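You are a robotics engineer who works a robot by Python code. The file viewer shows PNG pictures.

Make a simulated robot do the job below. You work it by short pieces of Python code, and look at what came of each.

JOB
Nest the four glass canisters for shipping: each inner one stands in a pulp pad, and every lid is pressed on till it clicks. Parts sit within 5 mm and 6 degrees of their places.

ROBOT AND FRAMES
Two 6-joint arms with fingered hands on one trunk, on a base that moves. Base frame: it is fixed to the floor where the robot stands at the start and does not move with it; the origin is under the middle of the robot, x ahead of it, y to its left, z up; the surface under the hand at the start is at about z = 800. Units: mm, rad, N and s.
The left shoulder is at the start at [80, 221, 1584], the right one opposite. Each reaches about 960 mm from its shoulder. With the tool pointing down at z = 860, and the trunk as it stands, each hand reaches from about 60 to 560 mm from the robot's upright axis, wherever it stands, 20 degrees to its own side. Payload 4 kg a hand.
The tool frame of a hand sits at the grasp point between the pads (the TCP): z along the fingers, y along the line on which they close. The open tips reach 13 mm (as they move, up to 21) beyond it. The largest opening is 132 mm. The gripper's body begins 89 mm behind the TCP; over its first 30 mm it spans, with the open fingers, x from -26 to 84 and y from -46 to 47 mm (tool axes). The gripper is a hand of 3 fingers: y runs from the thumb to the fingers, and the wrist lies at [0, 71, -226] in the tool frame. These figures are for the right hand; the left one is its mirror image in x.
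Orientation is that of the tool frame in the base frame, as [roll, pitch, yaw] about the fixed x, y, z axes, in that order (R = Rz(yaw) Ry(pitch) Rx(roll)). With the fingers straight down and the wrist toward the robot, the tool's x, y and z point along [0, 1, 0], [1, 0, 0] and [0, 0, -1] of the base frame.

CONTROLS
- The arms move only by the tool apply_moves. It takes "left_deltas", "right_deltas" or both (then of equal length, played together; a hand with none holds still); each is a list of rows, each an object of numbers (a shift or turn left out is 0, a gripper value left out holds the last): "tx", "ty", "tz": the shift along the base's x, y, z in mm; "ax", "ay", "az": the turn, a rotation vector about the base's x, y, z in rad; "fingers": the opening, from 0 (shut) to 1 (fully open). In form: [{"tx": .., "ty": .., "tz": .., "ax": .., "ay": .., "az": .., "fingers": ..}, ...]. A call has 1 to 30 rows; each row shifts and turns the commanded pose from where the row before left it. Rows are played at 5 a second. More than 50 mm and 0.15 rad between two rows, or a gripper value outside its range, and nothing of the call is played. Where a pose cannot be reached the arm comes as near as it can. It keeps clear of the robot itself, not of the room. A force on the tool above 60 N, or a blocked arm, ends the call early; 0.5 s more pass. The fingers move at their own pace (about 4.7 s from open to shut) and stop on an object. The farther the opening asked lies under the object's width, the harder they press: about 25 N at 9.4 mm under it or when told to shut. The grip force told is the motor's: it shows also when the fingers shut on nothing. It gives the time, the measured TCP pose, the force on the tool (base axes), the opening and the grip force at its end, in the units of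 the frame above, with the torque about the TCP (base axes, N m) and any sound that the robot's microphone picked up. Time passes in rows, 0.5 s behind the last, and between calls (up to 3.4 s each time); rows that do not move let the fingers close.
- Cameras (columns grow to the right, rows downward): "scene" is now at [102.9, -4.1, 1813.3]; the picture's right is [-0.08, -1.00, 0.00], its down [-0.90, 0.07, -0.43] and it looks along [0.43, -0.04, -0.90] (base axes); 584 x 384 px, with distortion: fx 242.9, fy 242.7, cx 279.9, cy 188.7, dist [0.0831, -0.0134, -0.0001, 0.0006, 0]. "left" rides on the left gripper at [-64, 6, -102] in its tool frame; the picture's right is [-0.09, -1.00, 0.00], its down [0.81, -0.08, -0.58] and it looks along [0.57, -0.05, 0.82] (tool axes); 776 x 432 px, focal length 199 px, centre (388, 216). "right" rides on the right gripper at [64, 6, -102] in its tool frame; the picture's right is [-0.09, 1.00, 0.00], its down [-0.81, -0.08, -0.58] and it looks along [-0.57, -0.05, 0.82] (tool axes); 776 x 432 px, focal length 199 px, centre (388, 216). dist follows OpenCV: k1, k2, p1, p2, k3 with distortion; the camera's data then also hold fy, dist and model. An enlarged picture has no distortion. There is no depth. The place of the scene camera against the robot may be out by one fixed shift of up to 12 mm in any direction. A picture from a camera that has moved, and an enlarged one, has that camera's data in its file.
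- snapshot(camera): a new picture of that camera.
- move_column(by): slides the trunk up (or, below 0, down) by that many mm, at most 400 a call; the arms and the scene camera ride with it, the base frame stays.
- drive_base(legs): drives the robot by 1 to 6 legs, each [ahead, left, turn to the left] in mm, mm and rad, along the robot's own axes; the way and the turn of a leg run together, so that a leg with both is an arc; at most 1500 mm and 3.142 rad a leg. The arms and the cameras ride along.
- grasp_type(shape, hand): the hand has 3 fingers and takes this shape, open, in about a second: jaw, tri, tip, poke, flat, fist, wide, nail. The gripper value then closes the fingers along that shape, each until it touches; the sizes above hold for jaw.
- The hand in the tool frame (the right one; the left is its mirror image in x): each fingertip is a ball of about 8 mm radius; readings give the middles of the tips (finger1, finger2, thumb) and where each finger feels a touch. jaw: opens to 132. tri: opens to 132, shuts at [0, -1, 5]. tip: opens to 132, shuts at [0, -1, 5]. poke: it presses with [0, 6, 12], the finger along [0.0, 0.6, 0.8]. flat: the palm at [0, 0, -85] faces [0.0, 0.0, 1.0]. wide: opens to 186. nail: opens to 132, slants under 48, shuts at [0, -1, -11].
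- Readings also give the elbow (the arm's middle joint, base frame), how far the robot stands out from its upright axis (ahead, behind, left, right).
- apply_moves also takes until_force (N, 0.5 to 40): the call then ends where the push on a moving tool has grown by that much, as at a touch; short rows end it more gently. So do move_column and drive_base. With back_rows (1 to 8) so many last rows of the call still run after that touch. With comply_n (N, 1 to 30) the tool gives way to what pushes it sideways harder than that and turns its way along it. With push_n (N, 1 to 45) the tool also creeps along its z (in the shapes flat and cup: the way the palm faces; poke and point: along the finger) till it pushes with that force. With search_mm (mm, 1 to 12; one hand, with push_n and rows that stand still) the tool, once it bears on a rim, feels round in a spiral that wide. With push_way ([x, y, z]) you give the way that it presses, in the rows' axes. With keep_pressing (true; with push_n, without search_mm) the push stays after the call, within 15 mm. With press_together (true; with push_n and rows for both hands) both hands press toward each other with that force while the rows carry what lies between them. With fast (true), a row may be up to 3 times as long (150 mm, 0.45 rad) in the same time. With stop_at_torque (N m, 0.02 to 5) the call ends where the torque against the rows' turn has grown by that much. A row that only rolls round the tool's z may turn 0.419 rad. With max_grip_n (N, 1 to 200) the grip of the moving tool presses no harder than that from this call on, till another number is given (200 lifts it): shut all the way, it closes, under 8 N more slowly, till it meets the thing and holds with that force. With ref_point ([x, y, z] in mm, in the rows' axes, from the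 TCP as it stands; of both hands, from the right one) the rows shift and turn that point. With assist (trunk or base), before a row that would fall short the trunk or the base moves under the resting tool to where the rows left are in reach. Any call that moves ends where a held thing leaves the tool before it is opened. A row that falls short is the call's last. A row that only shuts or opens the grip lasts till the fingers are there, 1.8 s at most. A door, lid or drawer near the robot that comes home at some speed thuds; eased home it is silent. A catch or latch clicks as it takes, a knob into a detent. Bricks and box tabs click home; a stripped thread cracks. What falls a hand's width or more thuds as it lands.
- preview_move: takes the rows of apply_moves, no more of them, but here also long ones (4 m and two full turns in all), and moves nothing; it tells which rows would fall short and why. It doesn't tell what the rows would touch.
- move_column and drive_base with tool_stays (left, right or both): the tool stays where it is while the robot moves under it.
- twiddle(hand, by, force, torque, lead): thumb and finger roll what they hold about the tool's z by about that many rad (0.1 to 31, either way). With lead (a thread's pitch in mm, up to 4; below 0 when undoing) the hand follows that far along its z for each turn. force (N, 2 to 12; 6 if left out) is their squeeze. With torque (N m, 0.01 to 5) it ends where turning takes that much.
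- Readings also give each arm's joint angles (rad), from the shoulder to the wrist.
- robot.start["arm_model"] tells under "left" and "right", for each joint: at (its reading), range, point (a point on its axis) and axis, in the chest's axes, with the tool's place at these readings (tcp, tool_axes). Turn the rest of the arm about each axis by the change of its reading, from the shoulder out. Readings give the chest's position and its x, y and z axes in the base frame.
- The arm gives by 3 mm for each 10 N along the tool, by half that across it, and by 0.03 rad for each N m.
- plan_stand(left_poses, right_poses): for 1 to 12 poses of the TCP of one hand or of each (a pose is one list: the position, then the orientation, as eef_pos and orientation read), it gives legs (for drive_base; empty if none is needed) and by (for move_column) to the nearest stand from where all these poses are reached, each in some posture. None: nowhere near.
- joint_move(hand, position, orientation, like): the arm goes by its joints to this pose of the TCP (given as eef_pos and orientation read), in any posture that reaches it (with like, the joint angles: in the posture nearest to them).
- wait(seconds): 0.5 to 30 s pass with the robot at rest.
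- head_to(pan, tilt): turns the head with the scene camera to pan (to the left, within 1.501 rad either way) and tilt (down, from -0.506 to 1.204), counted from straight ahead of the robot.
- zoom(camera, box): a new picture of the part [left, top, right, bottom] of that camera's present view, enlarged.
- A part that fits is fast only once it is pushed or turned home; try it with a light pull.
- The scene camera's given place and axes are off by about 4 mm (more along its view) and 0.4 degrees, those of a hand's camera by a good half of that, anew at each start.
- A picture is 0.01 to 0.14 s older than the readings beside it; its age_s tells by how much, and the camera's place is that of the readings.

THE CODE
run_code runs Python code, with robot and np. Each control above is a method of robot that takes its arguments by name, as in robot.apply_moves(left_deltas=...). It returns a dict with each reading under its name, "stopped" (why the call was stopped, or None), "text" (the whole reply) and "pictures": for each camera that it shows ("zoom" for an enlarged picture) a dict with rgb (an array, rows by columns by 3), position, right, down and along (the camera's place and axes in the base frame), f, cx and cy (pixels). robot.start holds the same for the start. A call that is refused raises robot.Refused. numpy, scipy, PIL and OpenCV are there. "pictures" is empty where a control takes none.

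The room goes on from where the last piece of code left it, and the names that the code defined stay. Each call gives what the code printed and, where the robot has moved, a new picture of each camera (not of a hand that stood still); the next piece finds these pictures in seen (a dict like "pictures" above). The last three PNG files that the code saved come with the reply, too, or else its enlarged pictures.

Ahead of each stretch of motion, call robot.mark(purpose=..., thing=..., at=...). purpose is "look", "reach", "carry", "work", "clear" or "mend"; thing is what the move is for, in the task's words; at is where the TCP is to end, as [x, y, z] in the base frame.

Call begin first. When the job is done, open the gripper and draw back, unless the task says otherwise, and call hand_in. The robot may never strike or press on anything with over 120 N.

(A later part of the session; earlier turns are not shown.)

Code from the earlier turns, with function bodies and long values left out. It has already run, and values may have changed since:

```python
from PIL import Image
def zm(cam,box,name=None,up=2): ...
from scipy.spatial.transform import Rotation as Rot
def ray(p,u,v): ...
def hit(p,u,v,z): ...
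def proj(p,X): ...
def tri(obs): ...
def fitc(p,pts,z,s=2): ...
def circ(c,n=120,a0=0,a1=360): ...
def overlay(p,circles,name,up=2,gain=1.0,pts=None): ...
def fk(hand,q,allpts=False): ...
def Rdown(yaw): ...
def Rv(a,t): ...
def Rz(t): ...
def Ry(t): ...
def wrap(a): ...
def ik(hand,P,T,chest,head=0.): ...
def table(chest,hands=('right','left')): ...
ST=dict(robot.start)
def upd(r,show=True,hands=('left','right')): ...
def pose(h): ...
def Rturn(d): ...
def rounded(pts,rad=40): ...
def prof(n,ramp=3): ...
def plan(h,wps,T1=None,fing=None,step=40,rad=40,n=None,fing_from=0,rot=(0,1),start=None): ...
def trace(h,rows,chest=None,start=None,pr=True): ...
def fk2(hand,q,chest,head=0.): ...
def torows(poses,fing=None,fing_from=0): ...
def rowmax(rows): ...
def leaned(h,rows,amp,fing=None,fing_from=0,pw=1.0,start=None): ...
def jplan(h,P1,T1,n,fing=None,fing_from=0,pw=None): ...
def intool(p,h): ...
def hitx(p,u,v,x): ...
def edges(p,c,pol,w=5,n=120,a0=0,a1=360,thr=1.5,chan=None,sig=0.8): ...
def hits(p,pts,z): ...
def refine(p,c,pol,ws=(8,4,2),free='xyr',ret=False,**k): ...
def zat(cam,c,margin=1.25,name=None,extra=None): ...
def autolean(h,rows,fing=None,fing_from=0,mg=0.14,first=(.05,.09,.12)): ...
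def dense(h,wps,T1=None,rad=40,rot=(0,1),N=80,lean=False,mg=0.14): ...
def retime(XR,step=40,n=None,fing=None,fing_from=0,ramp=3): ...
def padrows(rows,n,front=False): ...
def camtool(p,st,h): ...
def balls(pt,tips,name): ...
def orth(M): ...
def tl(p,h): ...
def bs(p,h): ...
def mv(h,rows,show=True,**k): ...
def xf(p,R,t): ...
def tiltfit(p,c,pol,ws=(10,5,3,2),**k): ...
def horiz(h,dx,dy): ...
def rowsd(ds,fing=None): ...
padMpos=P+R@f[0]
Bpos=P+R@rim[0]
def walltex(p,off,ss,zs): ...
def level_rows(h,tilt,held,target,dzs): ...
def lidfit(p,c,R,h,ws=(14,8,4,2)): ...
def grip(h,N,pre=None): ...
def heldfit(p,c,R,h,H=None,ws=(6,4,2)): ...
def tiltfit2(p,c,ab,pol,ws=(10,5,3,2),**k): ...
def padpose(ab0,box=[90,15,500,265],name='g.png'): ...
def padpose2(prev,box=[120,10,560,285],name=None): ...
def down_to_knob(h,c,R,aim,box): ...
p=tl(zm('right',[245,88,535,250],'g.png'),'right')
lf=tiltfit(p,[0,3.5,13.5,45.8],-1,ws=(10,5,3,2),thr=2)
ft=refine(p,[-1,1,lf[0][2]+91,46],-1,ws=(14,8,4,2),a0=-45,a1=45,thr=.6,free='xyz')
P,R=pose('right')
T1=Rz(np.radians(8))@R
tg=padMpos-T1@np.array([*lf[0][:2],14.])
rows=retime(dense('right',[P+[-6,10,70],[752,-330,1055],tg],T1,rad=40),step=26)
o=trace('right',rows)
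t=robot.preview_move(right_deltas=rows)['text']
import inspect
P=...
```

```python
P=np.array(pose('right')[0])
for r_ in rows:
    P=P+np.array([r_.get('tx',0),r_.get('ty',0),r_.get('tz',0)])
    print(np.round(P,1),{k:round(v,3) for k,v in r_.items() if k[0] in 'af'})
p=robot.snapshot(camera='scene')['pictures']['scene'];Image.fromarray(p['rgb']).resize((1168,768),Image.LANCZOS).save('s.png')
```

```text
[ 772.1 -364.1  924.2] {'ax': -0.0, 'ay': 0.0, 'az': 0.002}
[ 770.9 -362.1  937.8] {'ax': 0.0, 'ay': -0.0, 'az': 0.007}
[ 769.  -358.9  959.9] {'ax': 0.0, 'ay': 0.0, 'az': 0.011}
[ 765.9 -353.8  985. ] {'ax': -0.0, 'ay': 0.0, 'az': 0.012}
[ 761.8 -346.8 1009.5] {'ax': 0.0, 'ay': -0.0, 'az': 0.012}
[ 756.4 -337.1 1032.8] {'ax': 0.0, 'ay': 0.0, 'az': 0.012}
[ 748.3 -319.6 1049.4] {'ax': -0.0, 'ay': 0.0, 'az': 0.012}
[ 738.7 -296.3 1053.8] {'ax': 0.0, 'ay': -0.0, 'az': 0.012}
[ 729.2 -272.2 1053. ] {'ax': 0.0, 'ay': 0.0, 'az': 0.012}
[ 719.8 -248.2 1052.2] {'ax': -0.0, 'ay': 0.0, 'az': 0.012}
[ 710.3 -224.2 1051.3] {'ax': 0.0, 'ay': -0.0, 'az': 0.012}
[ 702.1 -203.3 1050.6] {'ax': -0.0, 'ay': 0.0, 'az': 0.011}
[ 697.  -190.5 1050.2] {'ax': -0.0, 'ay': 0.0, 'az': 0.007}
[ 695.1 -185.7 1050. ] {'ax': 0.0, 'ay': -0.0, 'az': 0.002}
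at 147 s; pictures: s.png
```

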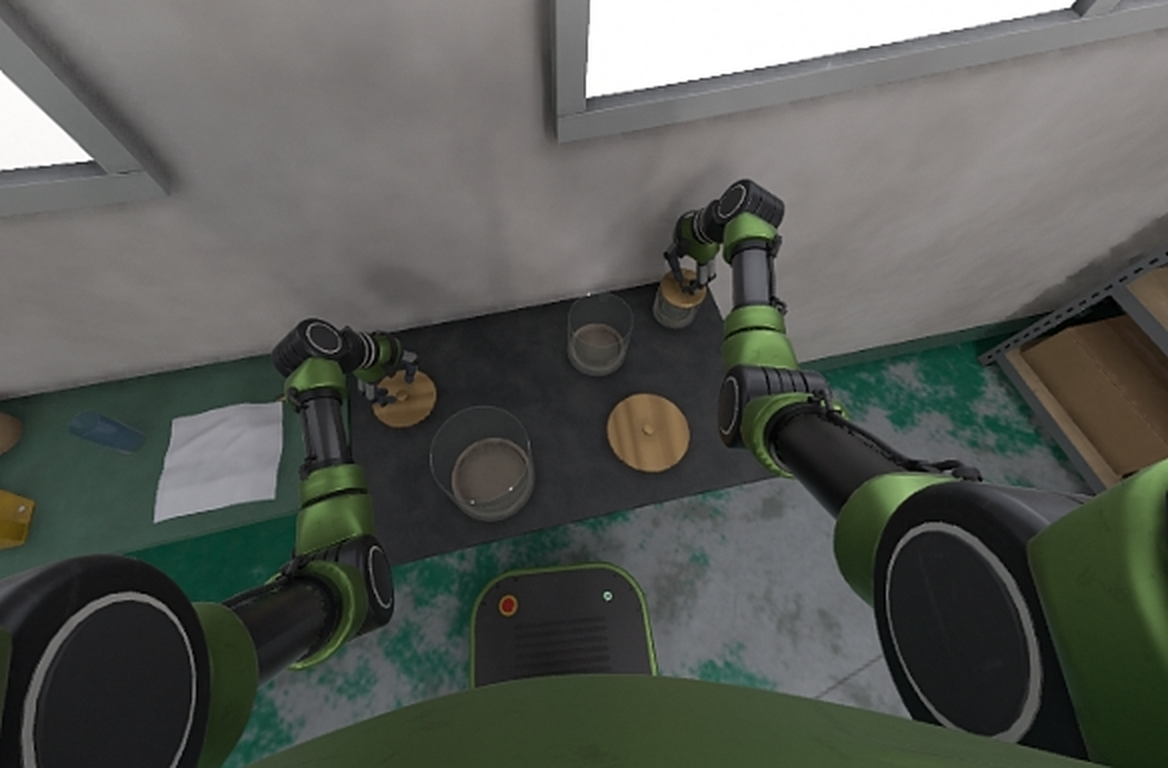

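```python
robot.mark(purpose='carry',thing='third canister',at=[693,-188,914])
r=mv('right',rows)
p=robot.snapshot(camera='right')['pictures']['right'];Image.fromarray(p['rgb']).resize((1552,864),Image.LANCZOS).save('r.png')
P,R=pose('right');print(R.T@(np.array(Bpos[:3])-P), R.T@(np.array([*padMpos[:2],820])-P))
```

```text
time_s: 150.4
right_eef_pos: [694.4, -184.4, 1050.6]
right_orientation: [3.108, -0.004, -0.786]
right_contact_force: [-0.4, -0.7, -3.9]
right_torque: [0.05, 0.02, 0.02]
right_width: 15.6
right_grasp_force: 19.5
right_shape: jaw
right_fingertips: [[12.1, 15.2, 5.3], [-12.7, 17.6, 4.5], [0.2, -12.1, 1.1]]
right_touch: [[7.5, 12.0, 3.7], [-7.8, 12.8, 3.7], [-1.5, -5.5, 3.2]]
robot x, y, heading: [82.6, -64.3, -0.002]
chest position: [86.3, -61.8, 1482.8]
[2.14812316e+00 1.54061047e-02 1.23984152e+02] [  0.50844132  -2.83899692 230.63864883]
at 150 s; pictures: scene, right, r.png
```

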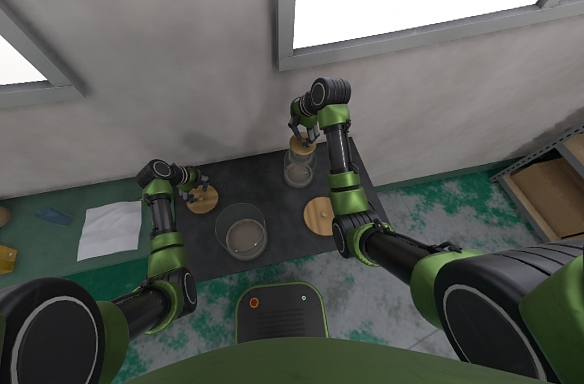

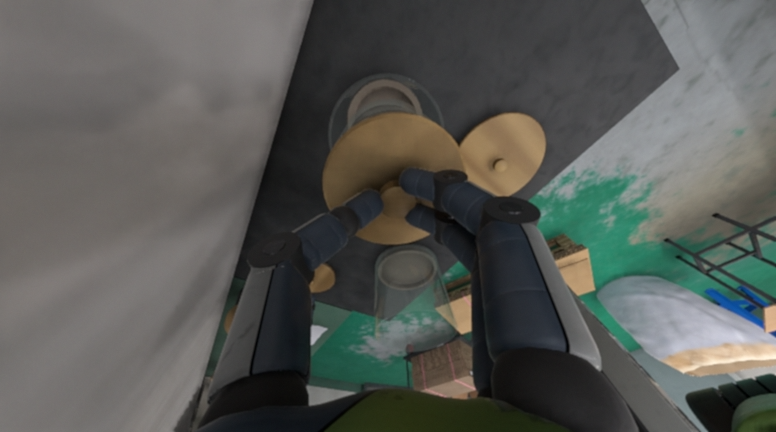

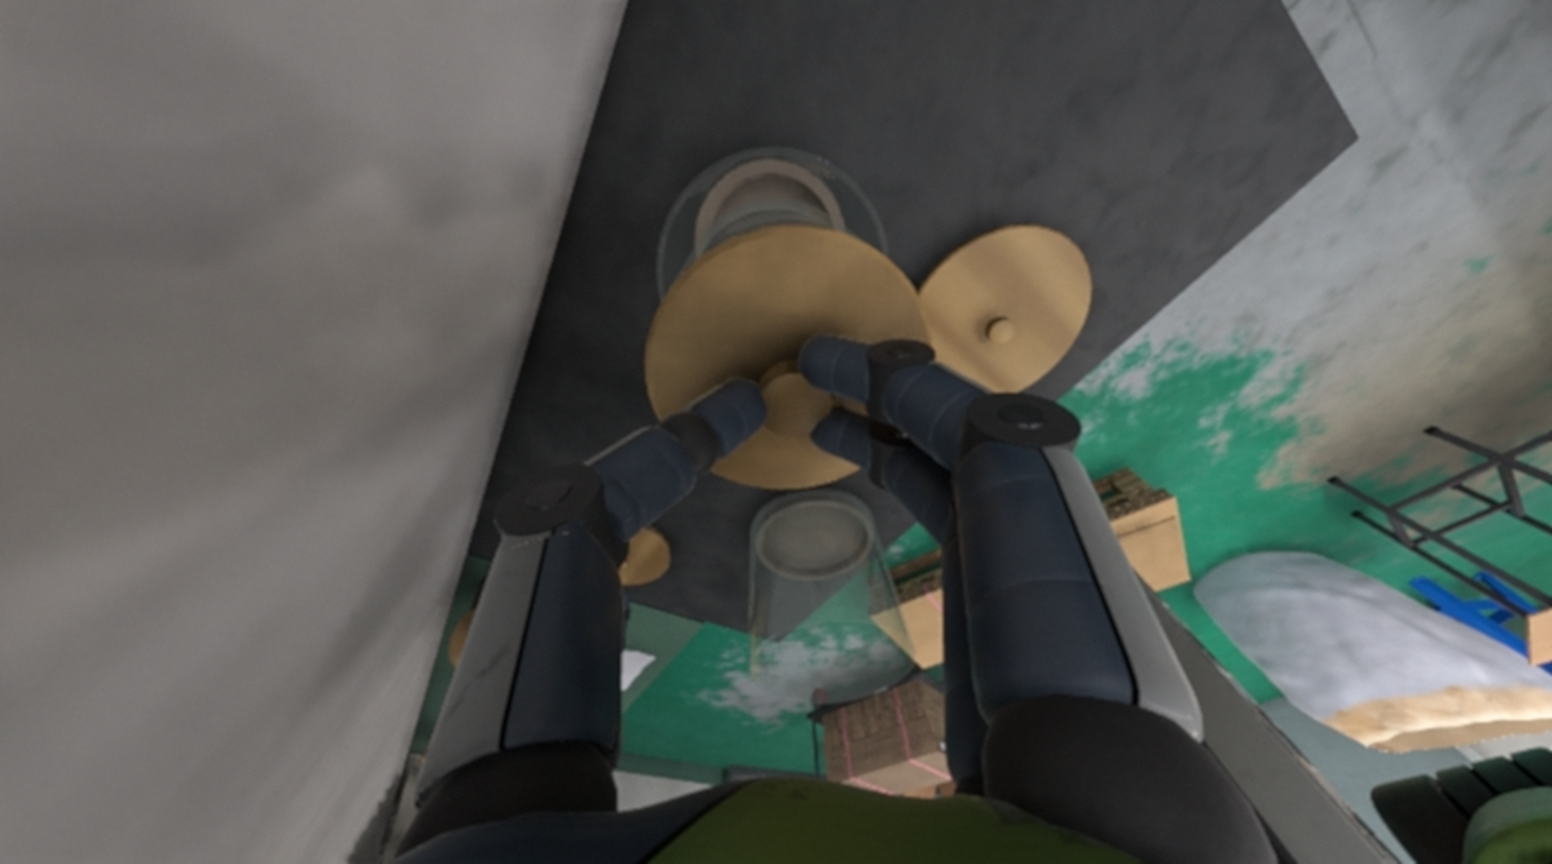

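```python
p1=tl(zat('right',[0,4,13,46],name='l.png'),'right')
print(tiltfit(p1,[-.1,4,12.7,45.8],-1,ws=(6,4,2),thr=3,chan=[1,0,-1]))
pz=zm('right',[322,62,452,134],'z.png')
pb=bs(pz,'right');pt=tl(pz,'right')
P,R=pose('right')
ft=P+R@np.array([0,-.3,104])
overlay(pb,[[*Bpos[:3],63],[*padMpos[:2],820,50],[*padMpos[:2],820,58],[*ft,46]],'o.png',gain=1.7)
print(ft)
```

```text
numpy/_core/fromnumeric.py:3860: RuntimeWarning: Mean of empty slice.
  return _methods._mean(a, axis=axis, dtype=dtype,
numpy/_core/_methods.py:144: RuntimeWarning: invalid value encountered in scalar divide
  ret = ret.dtype.type(ret / rcount)
(array([-0.1,  4. , 12.7]), array([0., 0.]), 0, nan)
[ 692.43458596 -186.95073252  946.64943044]
at 151 s; pictures: l.png, z.png, o.png
```

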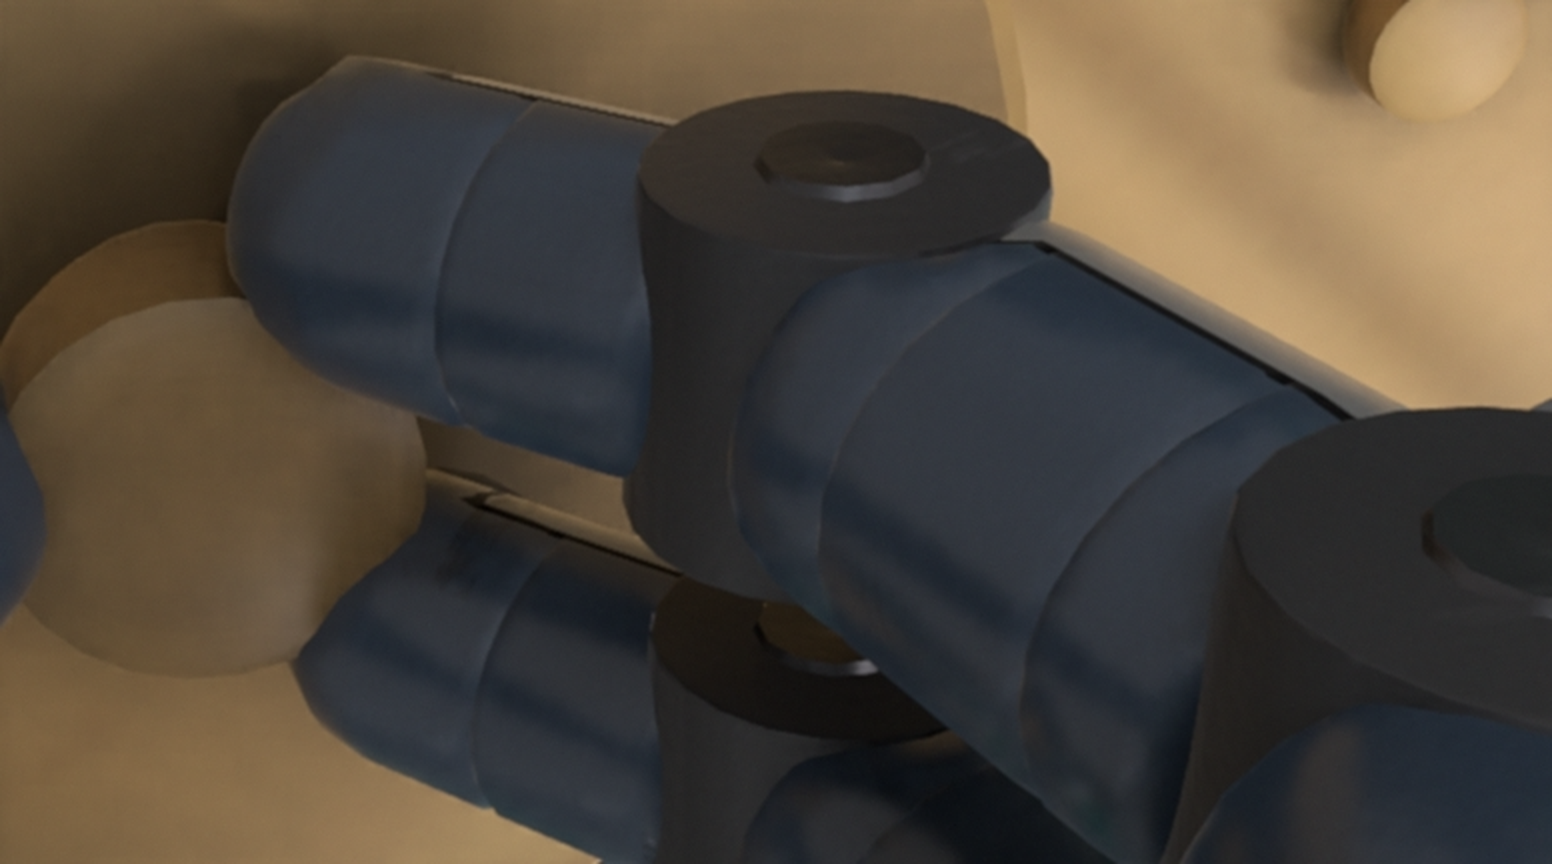

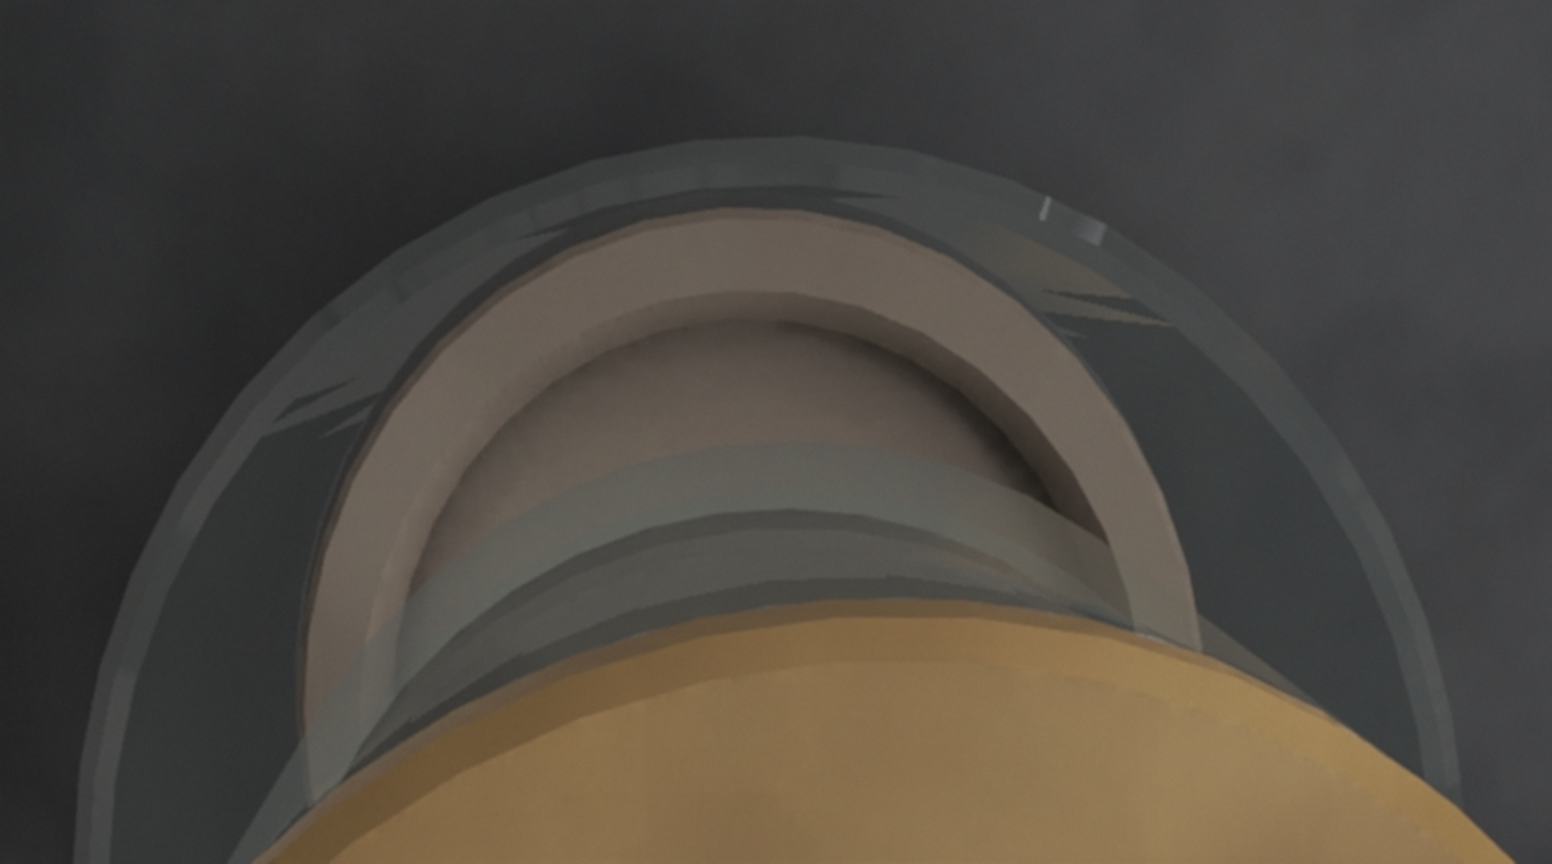

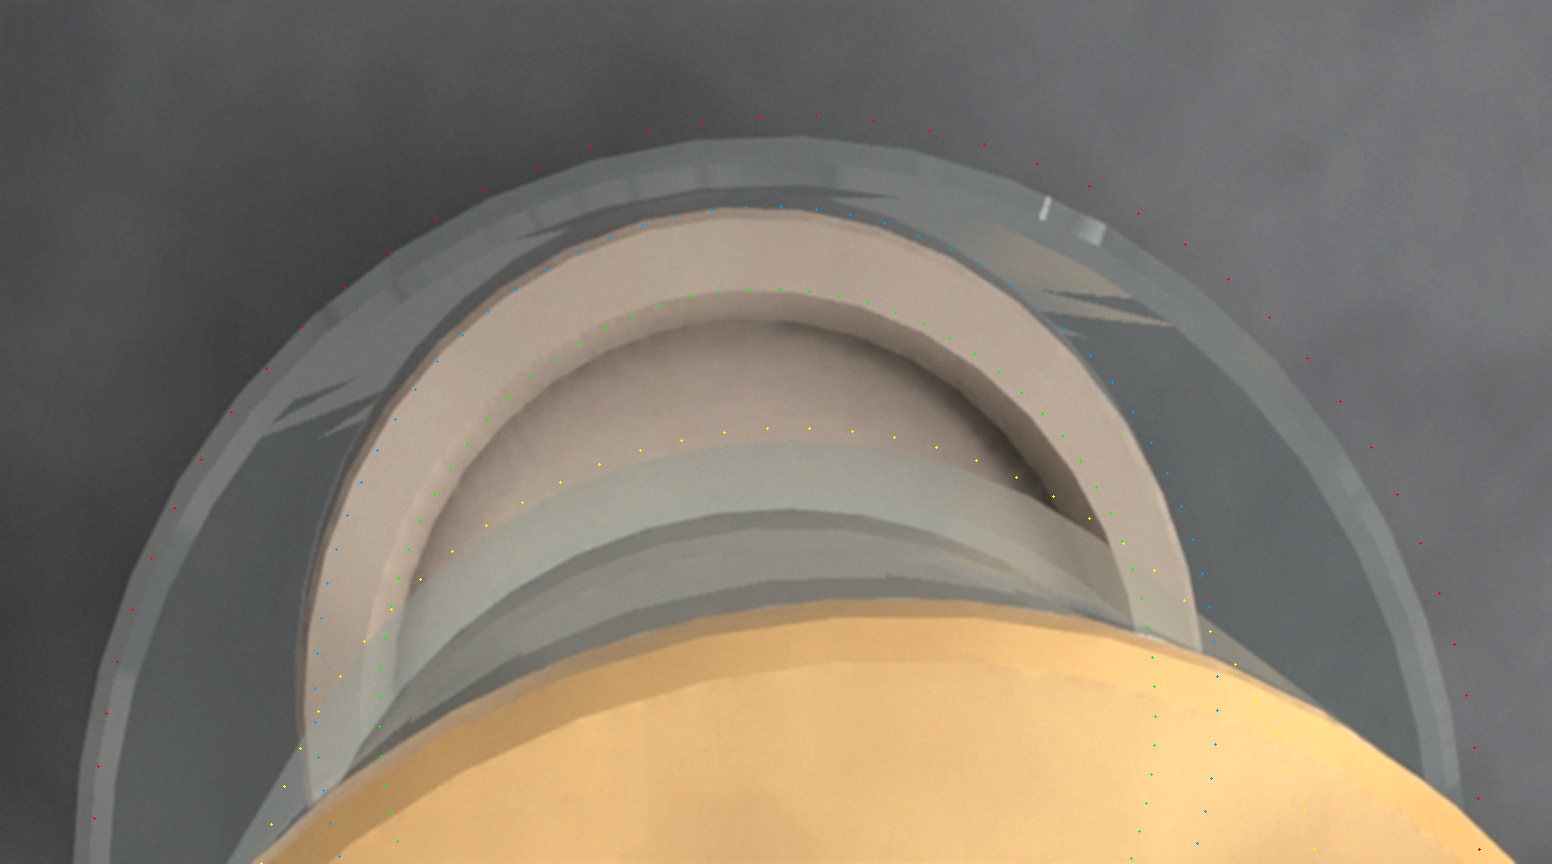

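```python
p1=tl(zm('right',[255,100,535,256],'l.png'),'right')
lid=tiltfit(p1,[-.1,4,12.7,45.8],-1,ws=(6,4,2),thr=3,chan=[1,0,-1]);print(lid)
print('pad in',refine(pb,[*padMpos[:2],820,50],1,ws=(10,6,3),free='xy',thr=.8))
print('pad out',refine(pb,[*padMpos[:2],820,58],-1,ws=(10,6,3),free='xyr',thr=1.5))
print('rim',refine(pb,[*Bpos[:3],63],-1,ws=(14,8,3),free='xyr',thr=.6))
for z in (100,103,106): 
    f=refine(pt,[0,0,z,46],0,ws=(10,6,3),free='xy',a0=-50,a1=50,thr=.6,chan=[-1,1,.3]);print('foot',f,P+R@f[0][:3])
nrm=R@Rot.from_rotvec([*np.radians(lid[1]),0]).as_matrix()[:,2];print(nrm,P+R@lid[0], P+R@lid[0]+nrm*92)
```

```text
(array([ 0.2,  3.8, 13.2]), array([ 2.9, -1.4]), 117, 0.093)
pad in (array([ 693.1, -187.7,  820. ,   50. ]), (43, 0.08))
pad out (array([ 693.2, -188. ,  820. ,   57.7]), (55, 0.1))
rim (array([ 693.4, -186.8,  926.7,   63.5]), (52, 0.03))
foot (array([ -0.5,  -0.5, 100. ,  46. ]), (111, 0.04)) [ 692.30644701 -186.34947836  950.63842453]
foot (array([ -0.7,  -0.6, 103. ,  46. ]), (111, 0.04)) [ 692.17301984 -186.21704438  947.63598245]
foot (array([ -0.9,  -0.7, 106. ,  46. ]), (109, 0.07)) [ 692.03959267 -186.08461039  944.63354038]
[-0.0023863   0.02648216 -0.99964644] [ 691.5774833  -187.57565347 1037.53597977] [ 691.35794392 -185.13929439  945.56850749]
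at 151 s; pictures: l.png
```

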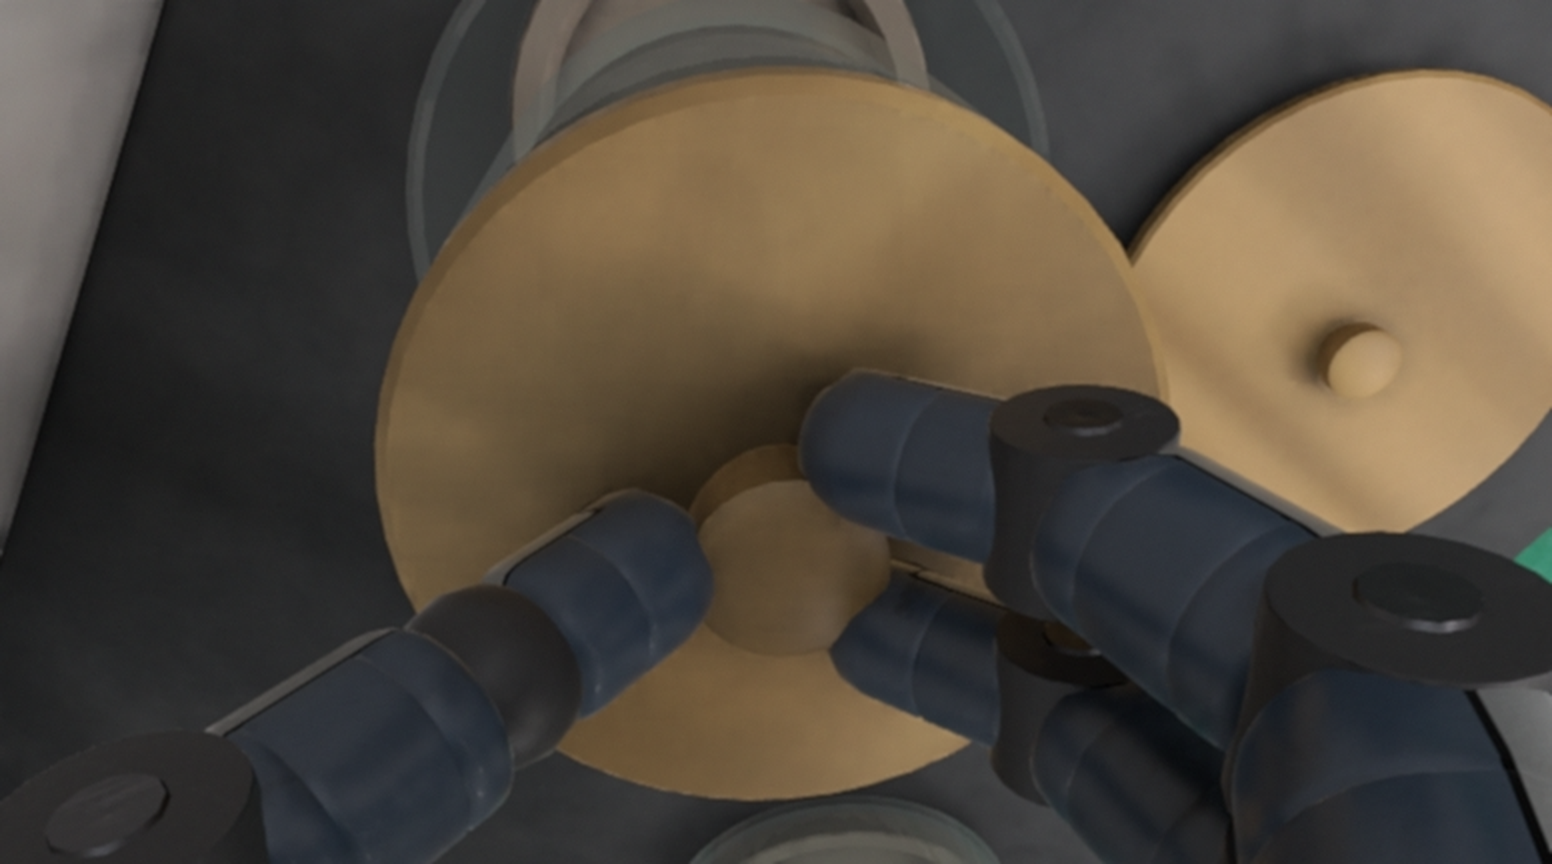

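```python
w=np.diff(np.r_[0,prof(9,3)])
rows=rowsd([np.array([1.0,-1.2,-119.])*x for x in w]);trace('right',rows)
r=mv('right',rows)
pz=zm('right',[300,62,480,162],'z.png');pb=bs(pz,'right');pt=tl(pz,'right');P,R=pose('right')
overlay(pb,[[693.4,-186.8,926.7,63],[693.1,-187.8,820,50],[693.1,-187.8,820,58],[*(P+R@np.array([-.7,-.6,103])),46]],'o.png',gain=1.7)
```

```text
9 rows, margins [0.45 0.46 0.47 0.49 0.52 0.54 0.56 0.57 0.57]
time_s: 152.9
right_eef_pos: [694.3, -186.5, 931.7]
right_orientation: [3.108, -0.004, -0.786]
right_contact_force: [-1.0, -0.2, -4.3]
right_torque: [0.01, 0.02, 0.0]
right_width: 15.6
right_grasp_force: 19.7
right_shape: jaw
right_fingertips: [[12.1, 15.2, 5.3], [-12.7, 17.6, 4.5], [0.2, -12.1, 1.1]]
right_touch: [[7.3, 11.9, 3.9], [-8.1, 13.2, 3.2], [-1.2, -5.6, 3.2]]
robot x, y, heading: [82.6, -64.3, -0.002]
chest position: [86.2, -61.9, 1482.8]
at 153 s; pictures: scene, right, z.png, o.png
```

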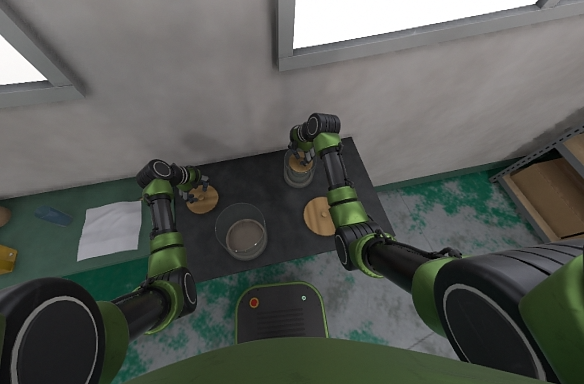

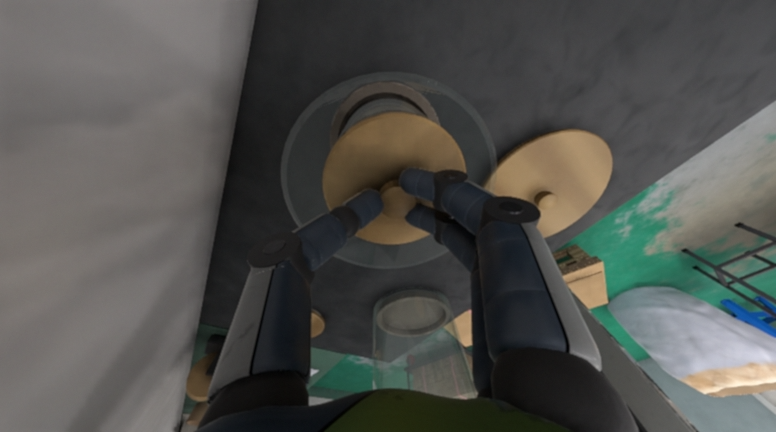

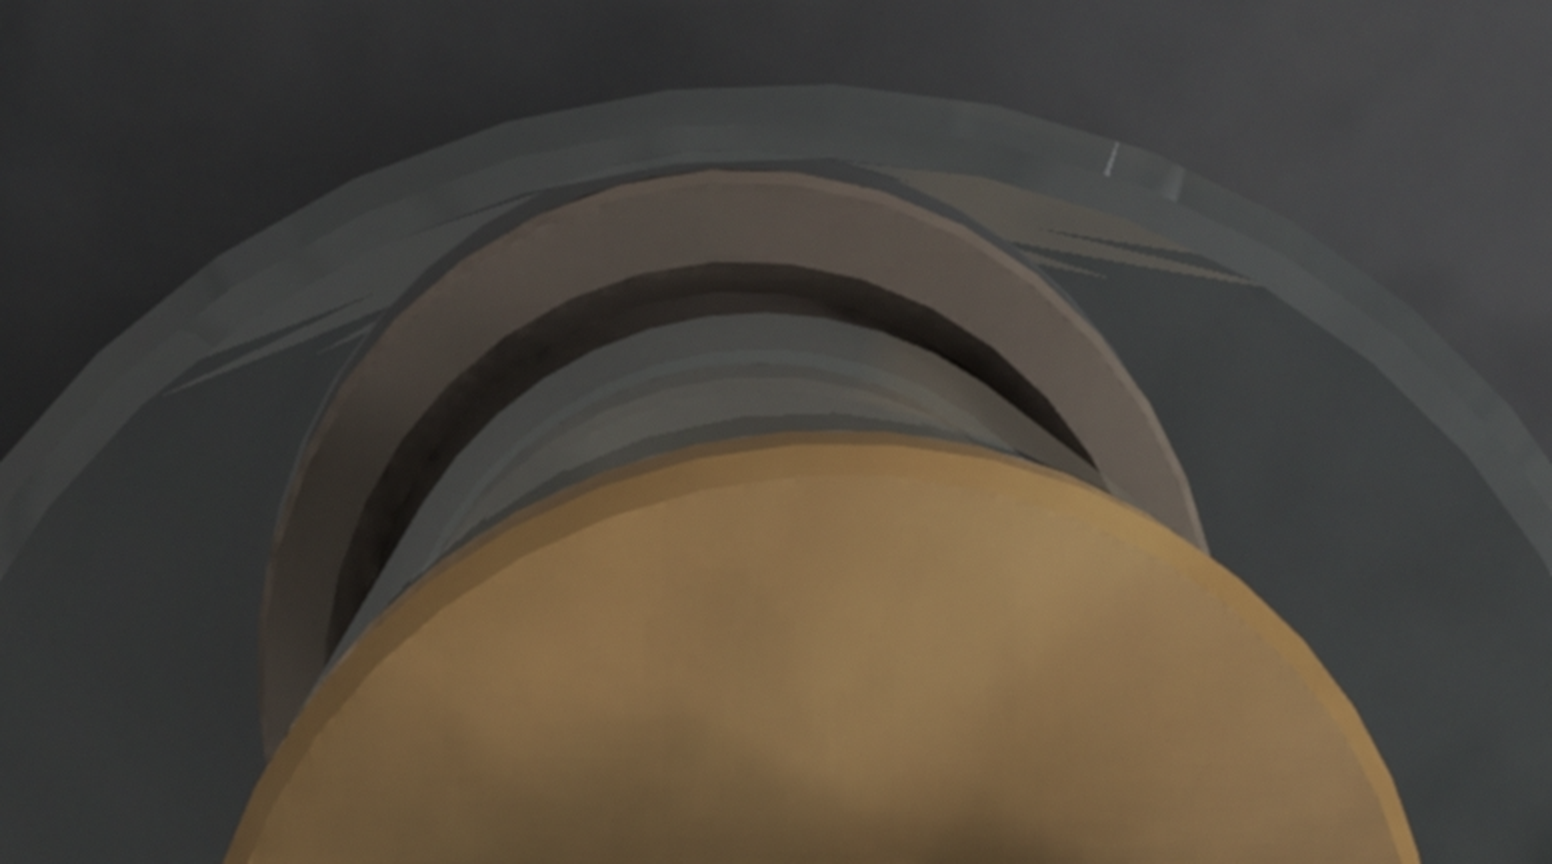

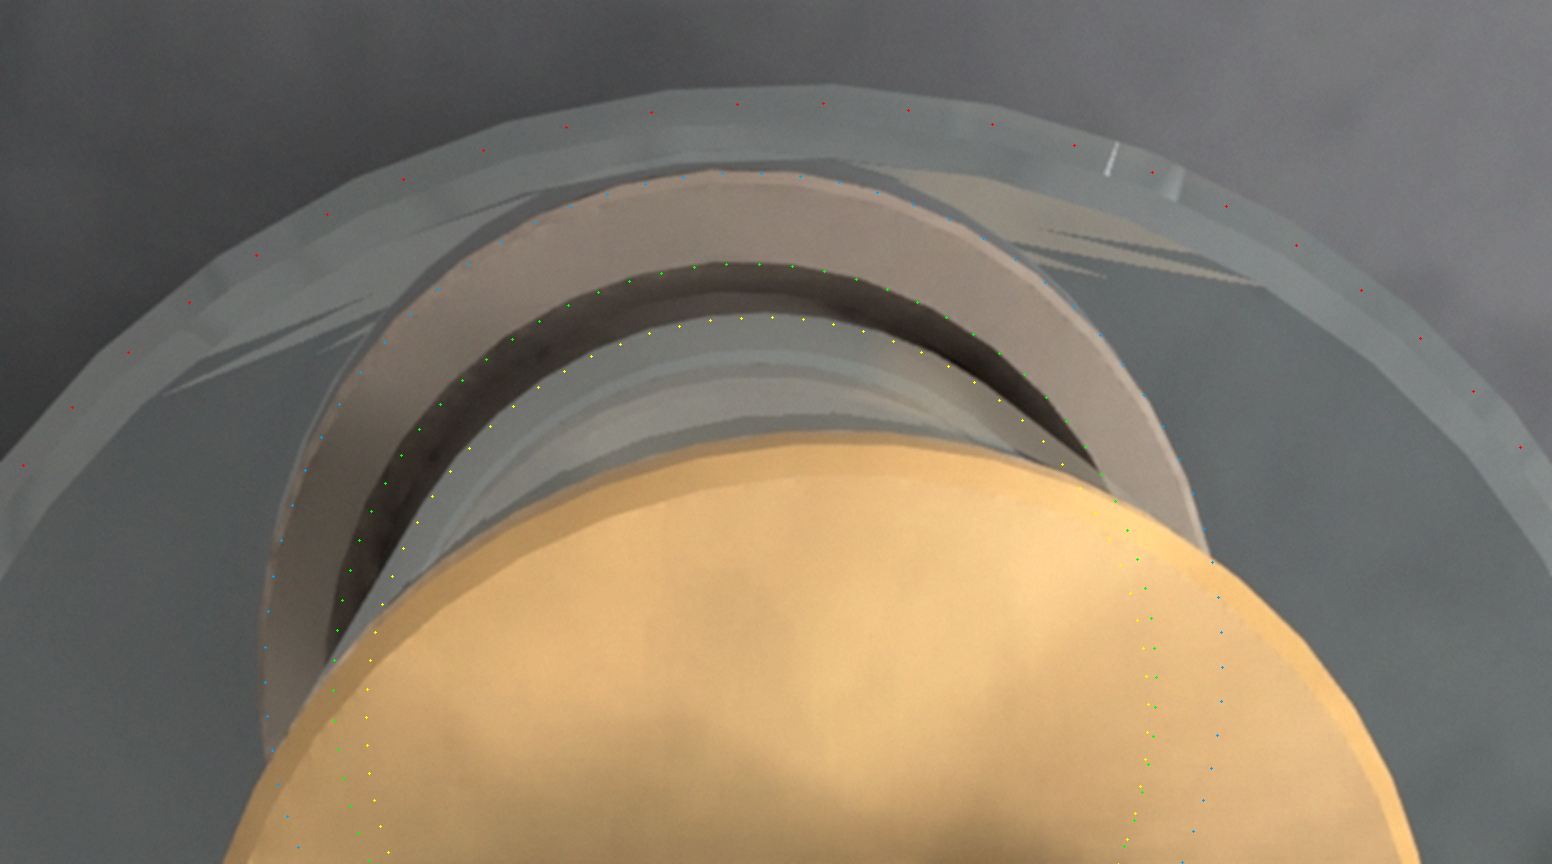

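```python
pd=refine(pb,[693.1,-187.8,820,50],1,ws=(6,3),free='xy',thr=.8);print(pd)
f=refine(pt,[-.7,-.6,103,46],-1,ws=(6,3),free='xy',a0=-40,a1=35,thr=.6);fb=P+R@f[0][:3];print(f,fb)
pr=bs(zm('right',[200,60,580,272]),'right');rimB=refine(pr,[693.4,-186.8,926.7,63],-1,ws=(6,3,2),free='xyz',thr=.6);print('rim',rimB)
d=pd[0][:2]-fb[:2];print(d)
assert np.linalg.norm(d)<2.5
r=mv('right',rowsd([[d[0],d[1],-4]]+[[0,0,-4.5]]*2+[[0,0,-2]]*5),until_force=4)
pz=zm('right',[300,62,480,162],'z.png')
```

```text
(array([ 693.8, -187.5,  820. ,   50. ]), (45, 0.1))
(array([ -0.3,  -0.5, 103. ,  46. ]), (120, 0.04)) [ 692.28496722 -188.67067373  828.74094106]
rim (array([ 694. , -187.2,  928.6,   63. ]), (94, 0.05))
[1.51503278 1.17067373]
time_s: 154.9
right_eef_pos: [697.8, -186.1, 917.1]
right_orientation: [3.108, -0.004, -0.786]
right_contact_force: [0.1, 1.1, -2.3]
right_torque: [0.0, 0.05, -0.01]
right_width: 15.6
right_grasp_force: 20.5
right_shape: jaw
right_fingertips: [[12.1, 15.2, 5.3], [-12.0, 15.9, 4.8], [0.2, -12.1, 1.1]]
right_touch: [[8.0, 12.0, 4.1], [-7.6, 13.1, 3.7], [-1.0, -5.9, 3.0]]
robot x, y, heading: [82.6, -64.3, -0.002]
chest position: [86.3, -61.8, 1482.7]
stopped in row 7 (right hand): the force on the tool changed by as much as was asked; the commanded pose now lies on the row's line, as far along as the tool got
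at 155 s; pictures: scene, right, z.png
```

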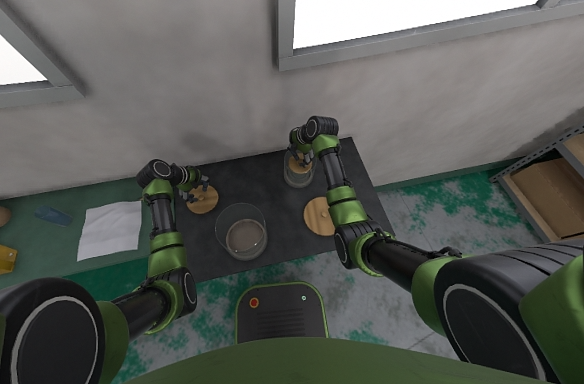

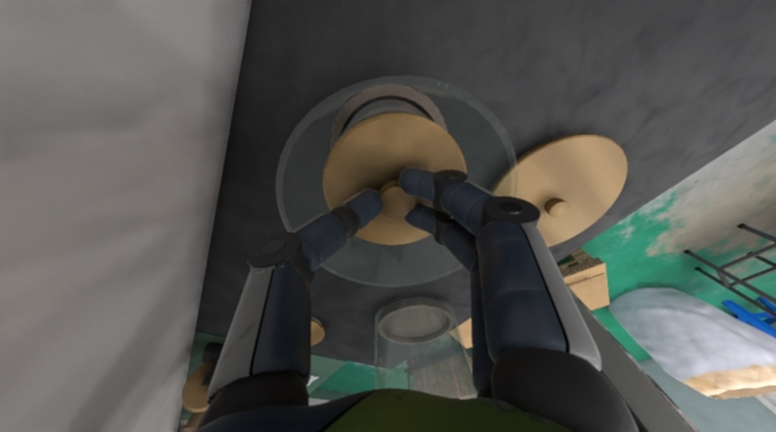

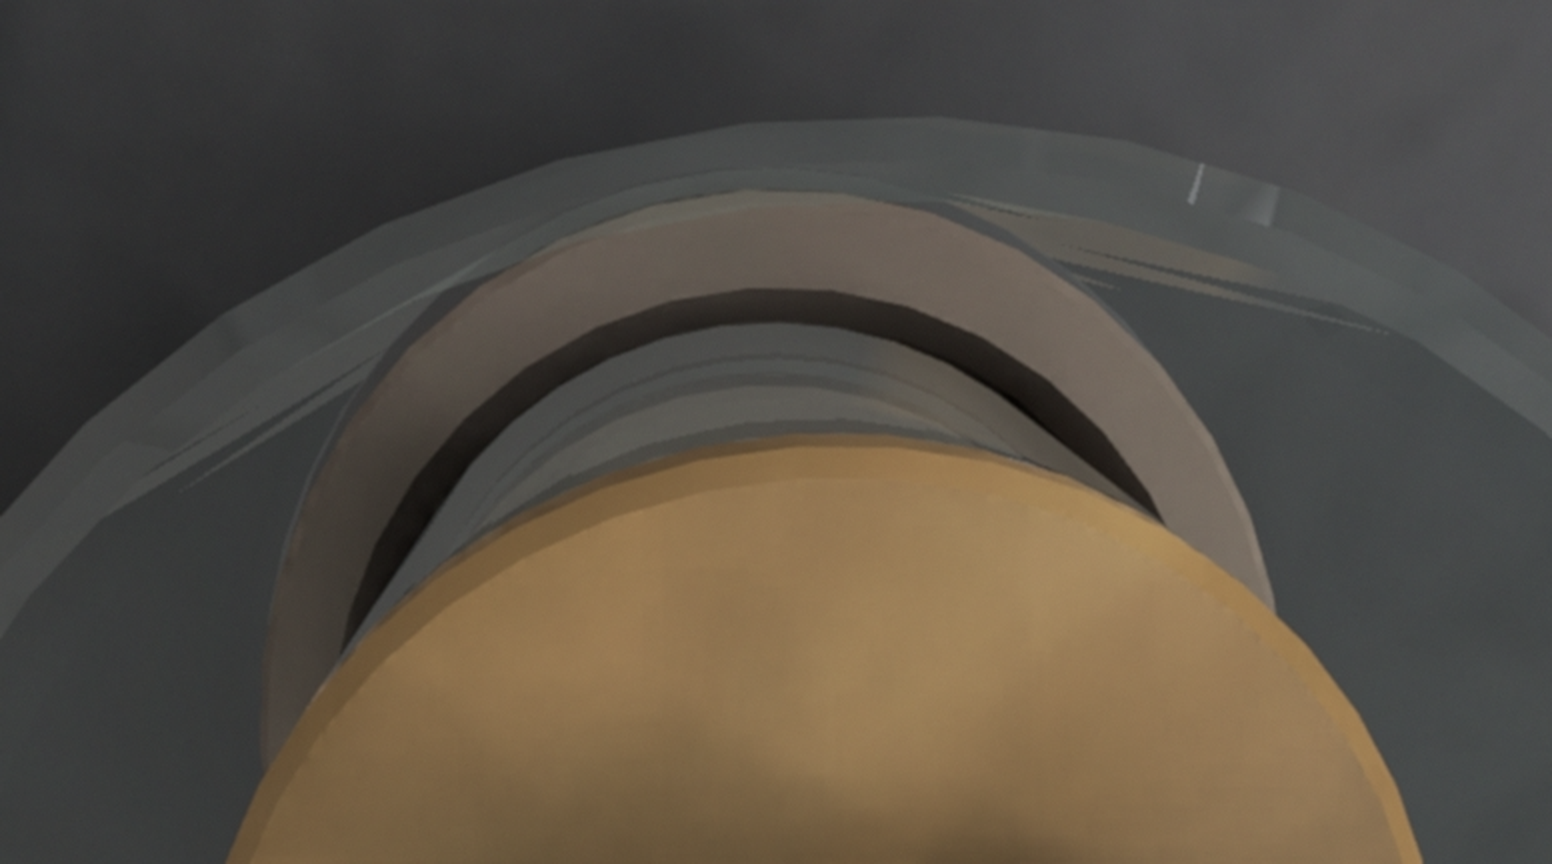

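```python
P,R=pose('right')
prz=zm('right',[200,70,600,292],'rim.png');pr=bs(prz,'right')
rimB=refine(pr,[694,-187.2,928.6,63],-1,ws=(6,3,2),free='xyz',thr=.6);print('rim',rimB)
print('rim tilt',tiltfit(pr,[*rimB[0][:3],63],-1,ws=(3,2),thr=.6))
p1=tl(zm('right',[255,100,535,256]),'right')
lid=tiltfit(p1,[.2,3.8,13.2,45.8],-1,ws=(6,4,2),thr=3,chan=[1,0,-1]);print(lid,P+R@lid[0], R@Rot.from_rotvec([*np.radians(lid[1]),0]).as_matrix()[:,2])
pb=bs(pz,'right');pt=tl(pz,'right')
print(refine(pb,[693.8,-187.5,821,50],1,ws=(6,3),free='xy',thr=.8))
f=refine(pt,[-.7,-.6,103,46],-1,ws=(6,3),free='xy',a0=-40,a1=35,thr=.6);print(f,P+R@f[0][:3])
```

```text
rim (array([ 693.9, -187.9,  929.6,   63. ]), (90, 0.04))
rim tilt (array([ 693.9, -187.9,  929.6]), array([-0.1,  0.1]), 135, 0.042)
(array([-0. ,  4. , 12.9]), array([ 2.2, -1.2]), 131, 0.089) [ 694.70098411 -189.26741662  904.34172533] [-0.00856718  0.01538273 -0.99984498]
(array([ 693.8, -188.2,  821. ,   50. ]), (43, 0.1))
(array([ -1.3,   0.7, 103. ,  46. ]), (120, 0.03)) [ 694.22961821 -188.41057199  814.17724435]
at 155 s; pictures: rim.png
```

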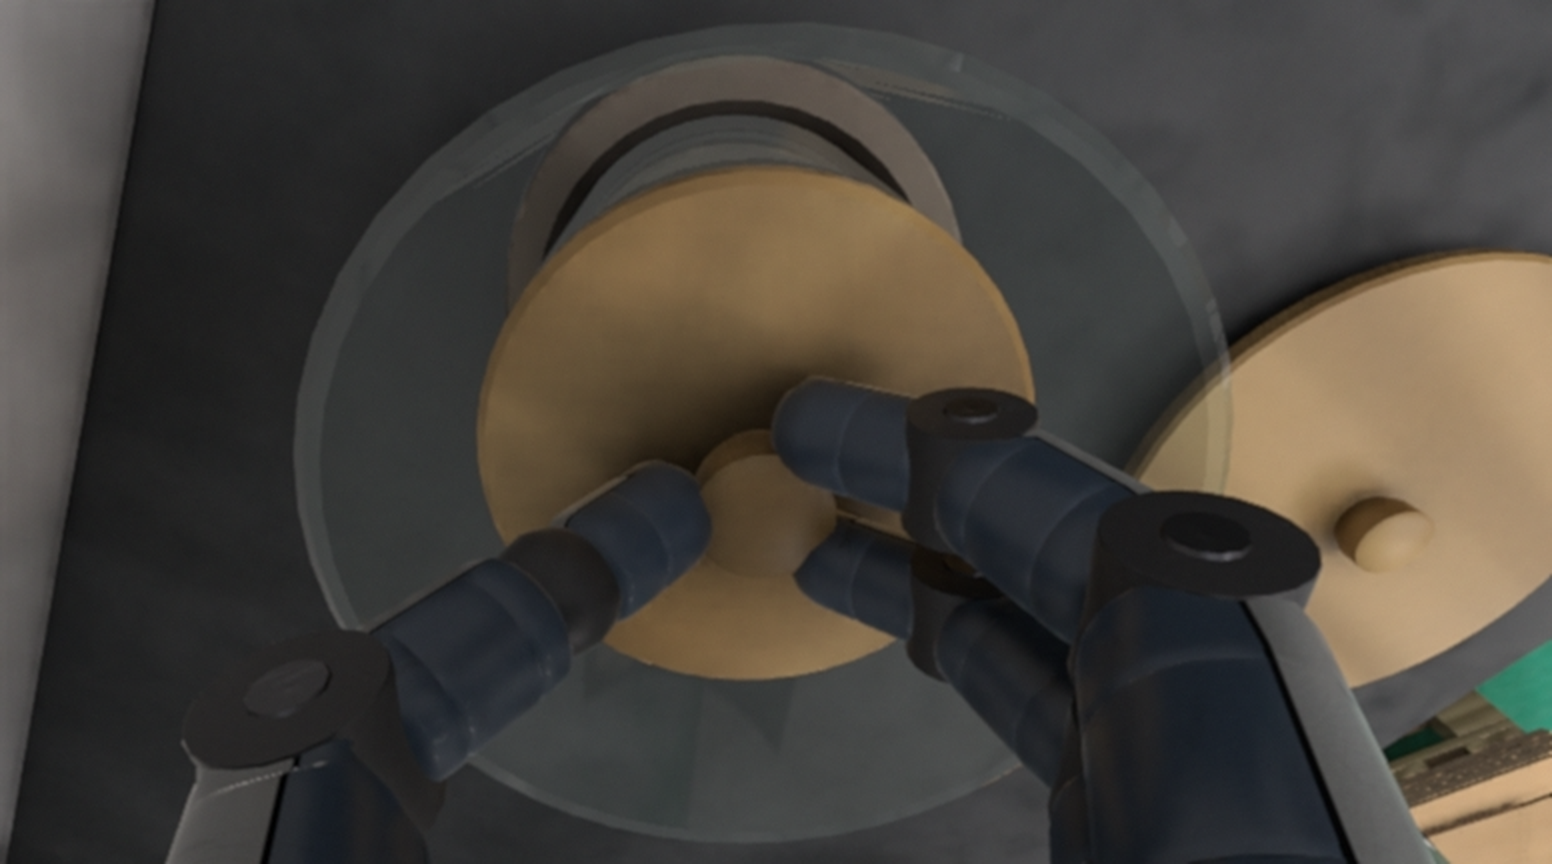

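```python
Bpos=np.array([693.9,-187.9,928.5])
pa=bs(zm('right',[440,115,700,260],'a.png'),'right')
la=refine(pa,[499,-264,815,79.8],-1,ws=(14,8,4,2),free='xy',thr=3,chan=[1,0,-1]);print(la)
ka=refine(pa,[*la[0][:2],833,10.9],0,ws=(6,3,2),free='xy',thr=.6);print(ka)
overlay(pa,[la[0],ka[0]],'o.png')
ch=np.array(ST['chest position'])
for dzc in (0,50,100):
  print('trunk',dzc)
  for t in (-150,-135,-120,-105,-90,-75):
    print(t,[round(float(ik('right',Pq,Rturn(t),ch+[0,0,dzc])[1]),2) for Pq in ([499,-264,830],[499,-264,860],[499,-264,960],[470,-130,1010],[436,42,1010],[436,42,980],[436,42,1060])])
  for t in (150,135,120,105,90,75):
    print(' L',t,[round(float(ik('left',Pq,Rturn(t),ch+[0,0,dzc])[1]),2) for Pq in ([613,212,830],[694,-188,975],[694,-188,945],[694,-188,1050],[600,-100,1130],[436,42,1130],[436,42,955],[436,42,1010])])
```

```text
(array([ 498.9, -265.7,  815. ,   79.8]), (50, 0.09))
(array([ 502.7, -264.7,  833. ,   10.9]), (110, 0.08))
trunk 0
-150 [0.6, 0.55, 0.41, -0.07, 0.23, 0.25, 0.19]
-135 [0.81, 0.71, 0.44, 0.22, -0.05, -0.04, -0.06]
-120 [0.71, 0.64, 0.41, 0.32, 0.05, 0.06, 0.03]
-105 [0.53, 0.47, 0.24, 0.35, 0.32, 0.35, 0.27]
-90 [0.37, 0.3, 0.08, 0.21, 0.47, 0.54, 0.33]
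-75 [0.21, 0.14, -0.08, 0.06, 0.34, 0.41, 0.22]
 L 150 [0.77, -0.07, -0.07, -0.08, -0.13, -0.05, 0.03, 0.01]
 L 135 [0.82, 0.12, 0.14, 0.09, 0.07, -0.03, 0.33, 0.19]
 L 120 [0.65, 0.44, 0.48, 0.37, 0.28, -0.0, 0.35, 0.22]
 L 105 [0.5, 0.73, 0.78, 0.61, 0.22, -0.02, 0.38, 0.25]
 L 90 [0.35, 0.66, 0.74, 0.5, 0.12, -0.14, 0.3, 0.17]
 L 75 [0.22, 0.54, 0.61, 0.37, 0.0, -0.26, 0.13, 0.01]
trunk 50
-150 [0.68, 0.63, 0.49, -0.06, 0.27, 0.29, 0.23]
-135 [0.95, 0.87, 0.57, 0.26, -0.04, -0.03, -0.05]
-120 [0.83, 0.76, 0.53, 0.43, 0.07, 0.09, 0.05]
-105 [0.65, 0.58, 0.36, 0.47, 0.37, 0.4, 0.32]
-90 [0.48, 0.41, 0.19, 0.33, 0.59, 0.67, 0.47]
-75 [0.33, 0.26, 0.03, 0.17, 0.45, 0.53, 0.34]
 L 150 [0.87, -0.06, -0.06, -0.07, -0.13, -0.02, 0.04, 0.02]
 L 135 [0.94, 0.16, 0.18, 0.11, 0.09, 0.05, 0.42, 0.32]
 L 120 [0.78, 0.5, 0.55, 0.41, 0.33, 0.08, 0.49, 0.34]
 L 105 [0.62, 0.81, 0.78, 0.69, 0.33, 0.11, 0.52, 0.37]
 L 90 [0.49, 0.79, 0.65, 0.6, 0.22, -0.01, 0.42, 0.29]
 L 75 [0.37, 0.65, 0.41, 0.48, 0.09, -0.15, 0.24, 0.12]
trunk 100
-150 [0.79, 0.72, 0.55, -0.05, 0.31, 0.34, 0.27]
-135 [1.0, 0.96, 0.71, 0.31, -0.03, -0.02, -0.04]
-120 [0.94, 0.87, 0.64, 0.56, 0.1, 0.11, 0.07]
-105 [0.76, 0.69, 0.47, 0.6, 0.42, 0.46, 0.37]
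-90 [0.61, 0.53, 0.3, 0.45, 0.71, 0.75, 0.59]
-75 [0.47, 0.39, 0.14, 0.28, 0.57, 0.64, 0.45]
 L 150 [0.99, -0.05, -0.04, -0.07, -0.13, -0.0, 0.07, 0.04]
 L 135 [0.93, 0.2, 0.25, 0.14, 0.12, 0.15, 0.48, 0.41]
 L 120 [0.84, 0.59, 0.58, 0.47, 0.38, 0.17, 0.64, 0.47]
 L 105 [0.74, 0.67, 0.42, 0.77, 0.45, 0.21, 0.67, 0.5]
 L 90 [0.6, 0.5, -0.07, 0.72, 0.33, 0.12, 0.53, 0.4]
 L 75 [0.4, -0.05, -0.22, 0.6, 0.19, -0.04, 0.35, 0.23]
at 155 s; pictures: a.png, o.png
```

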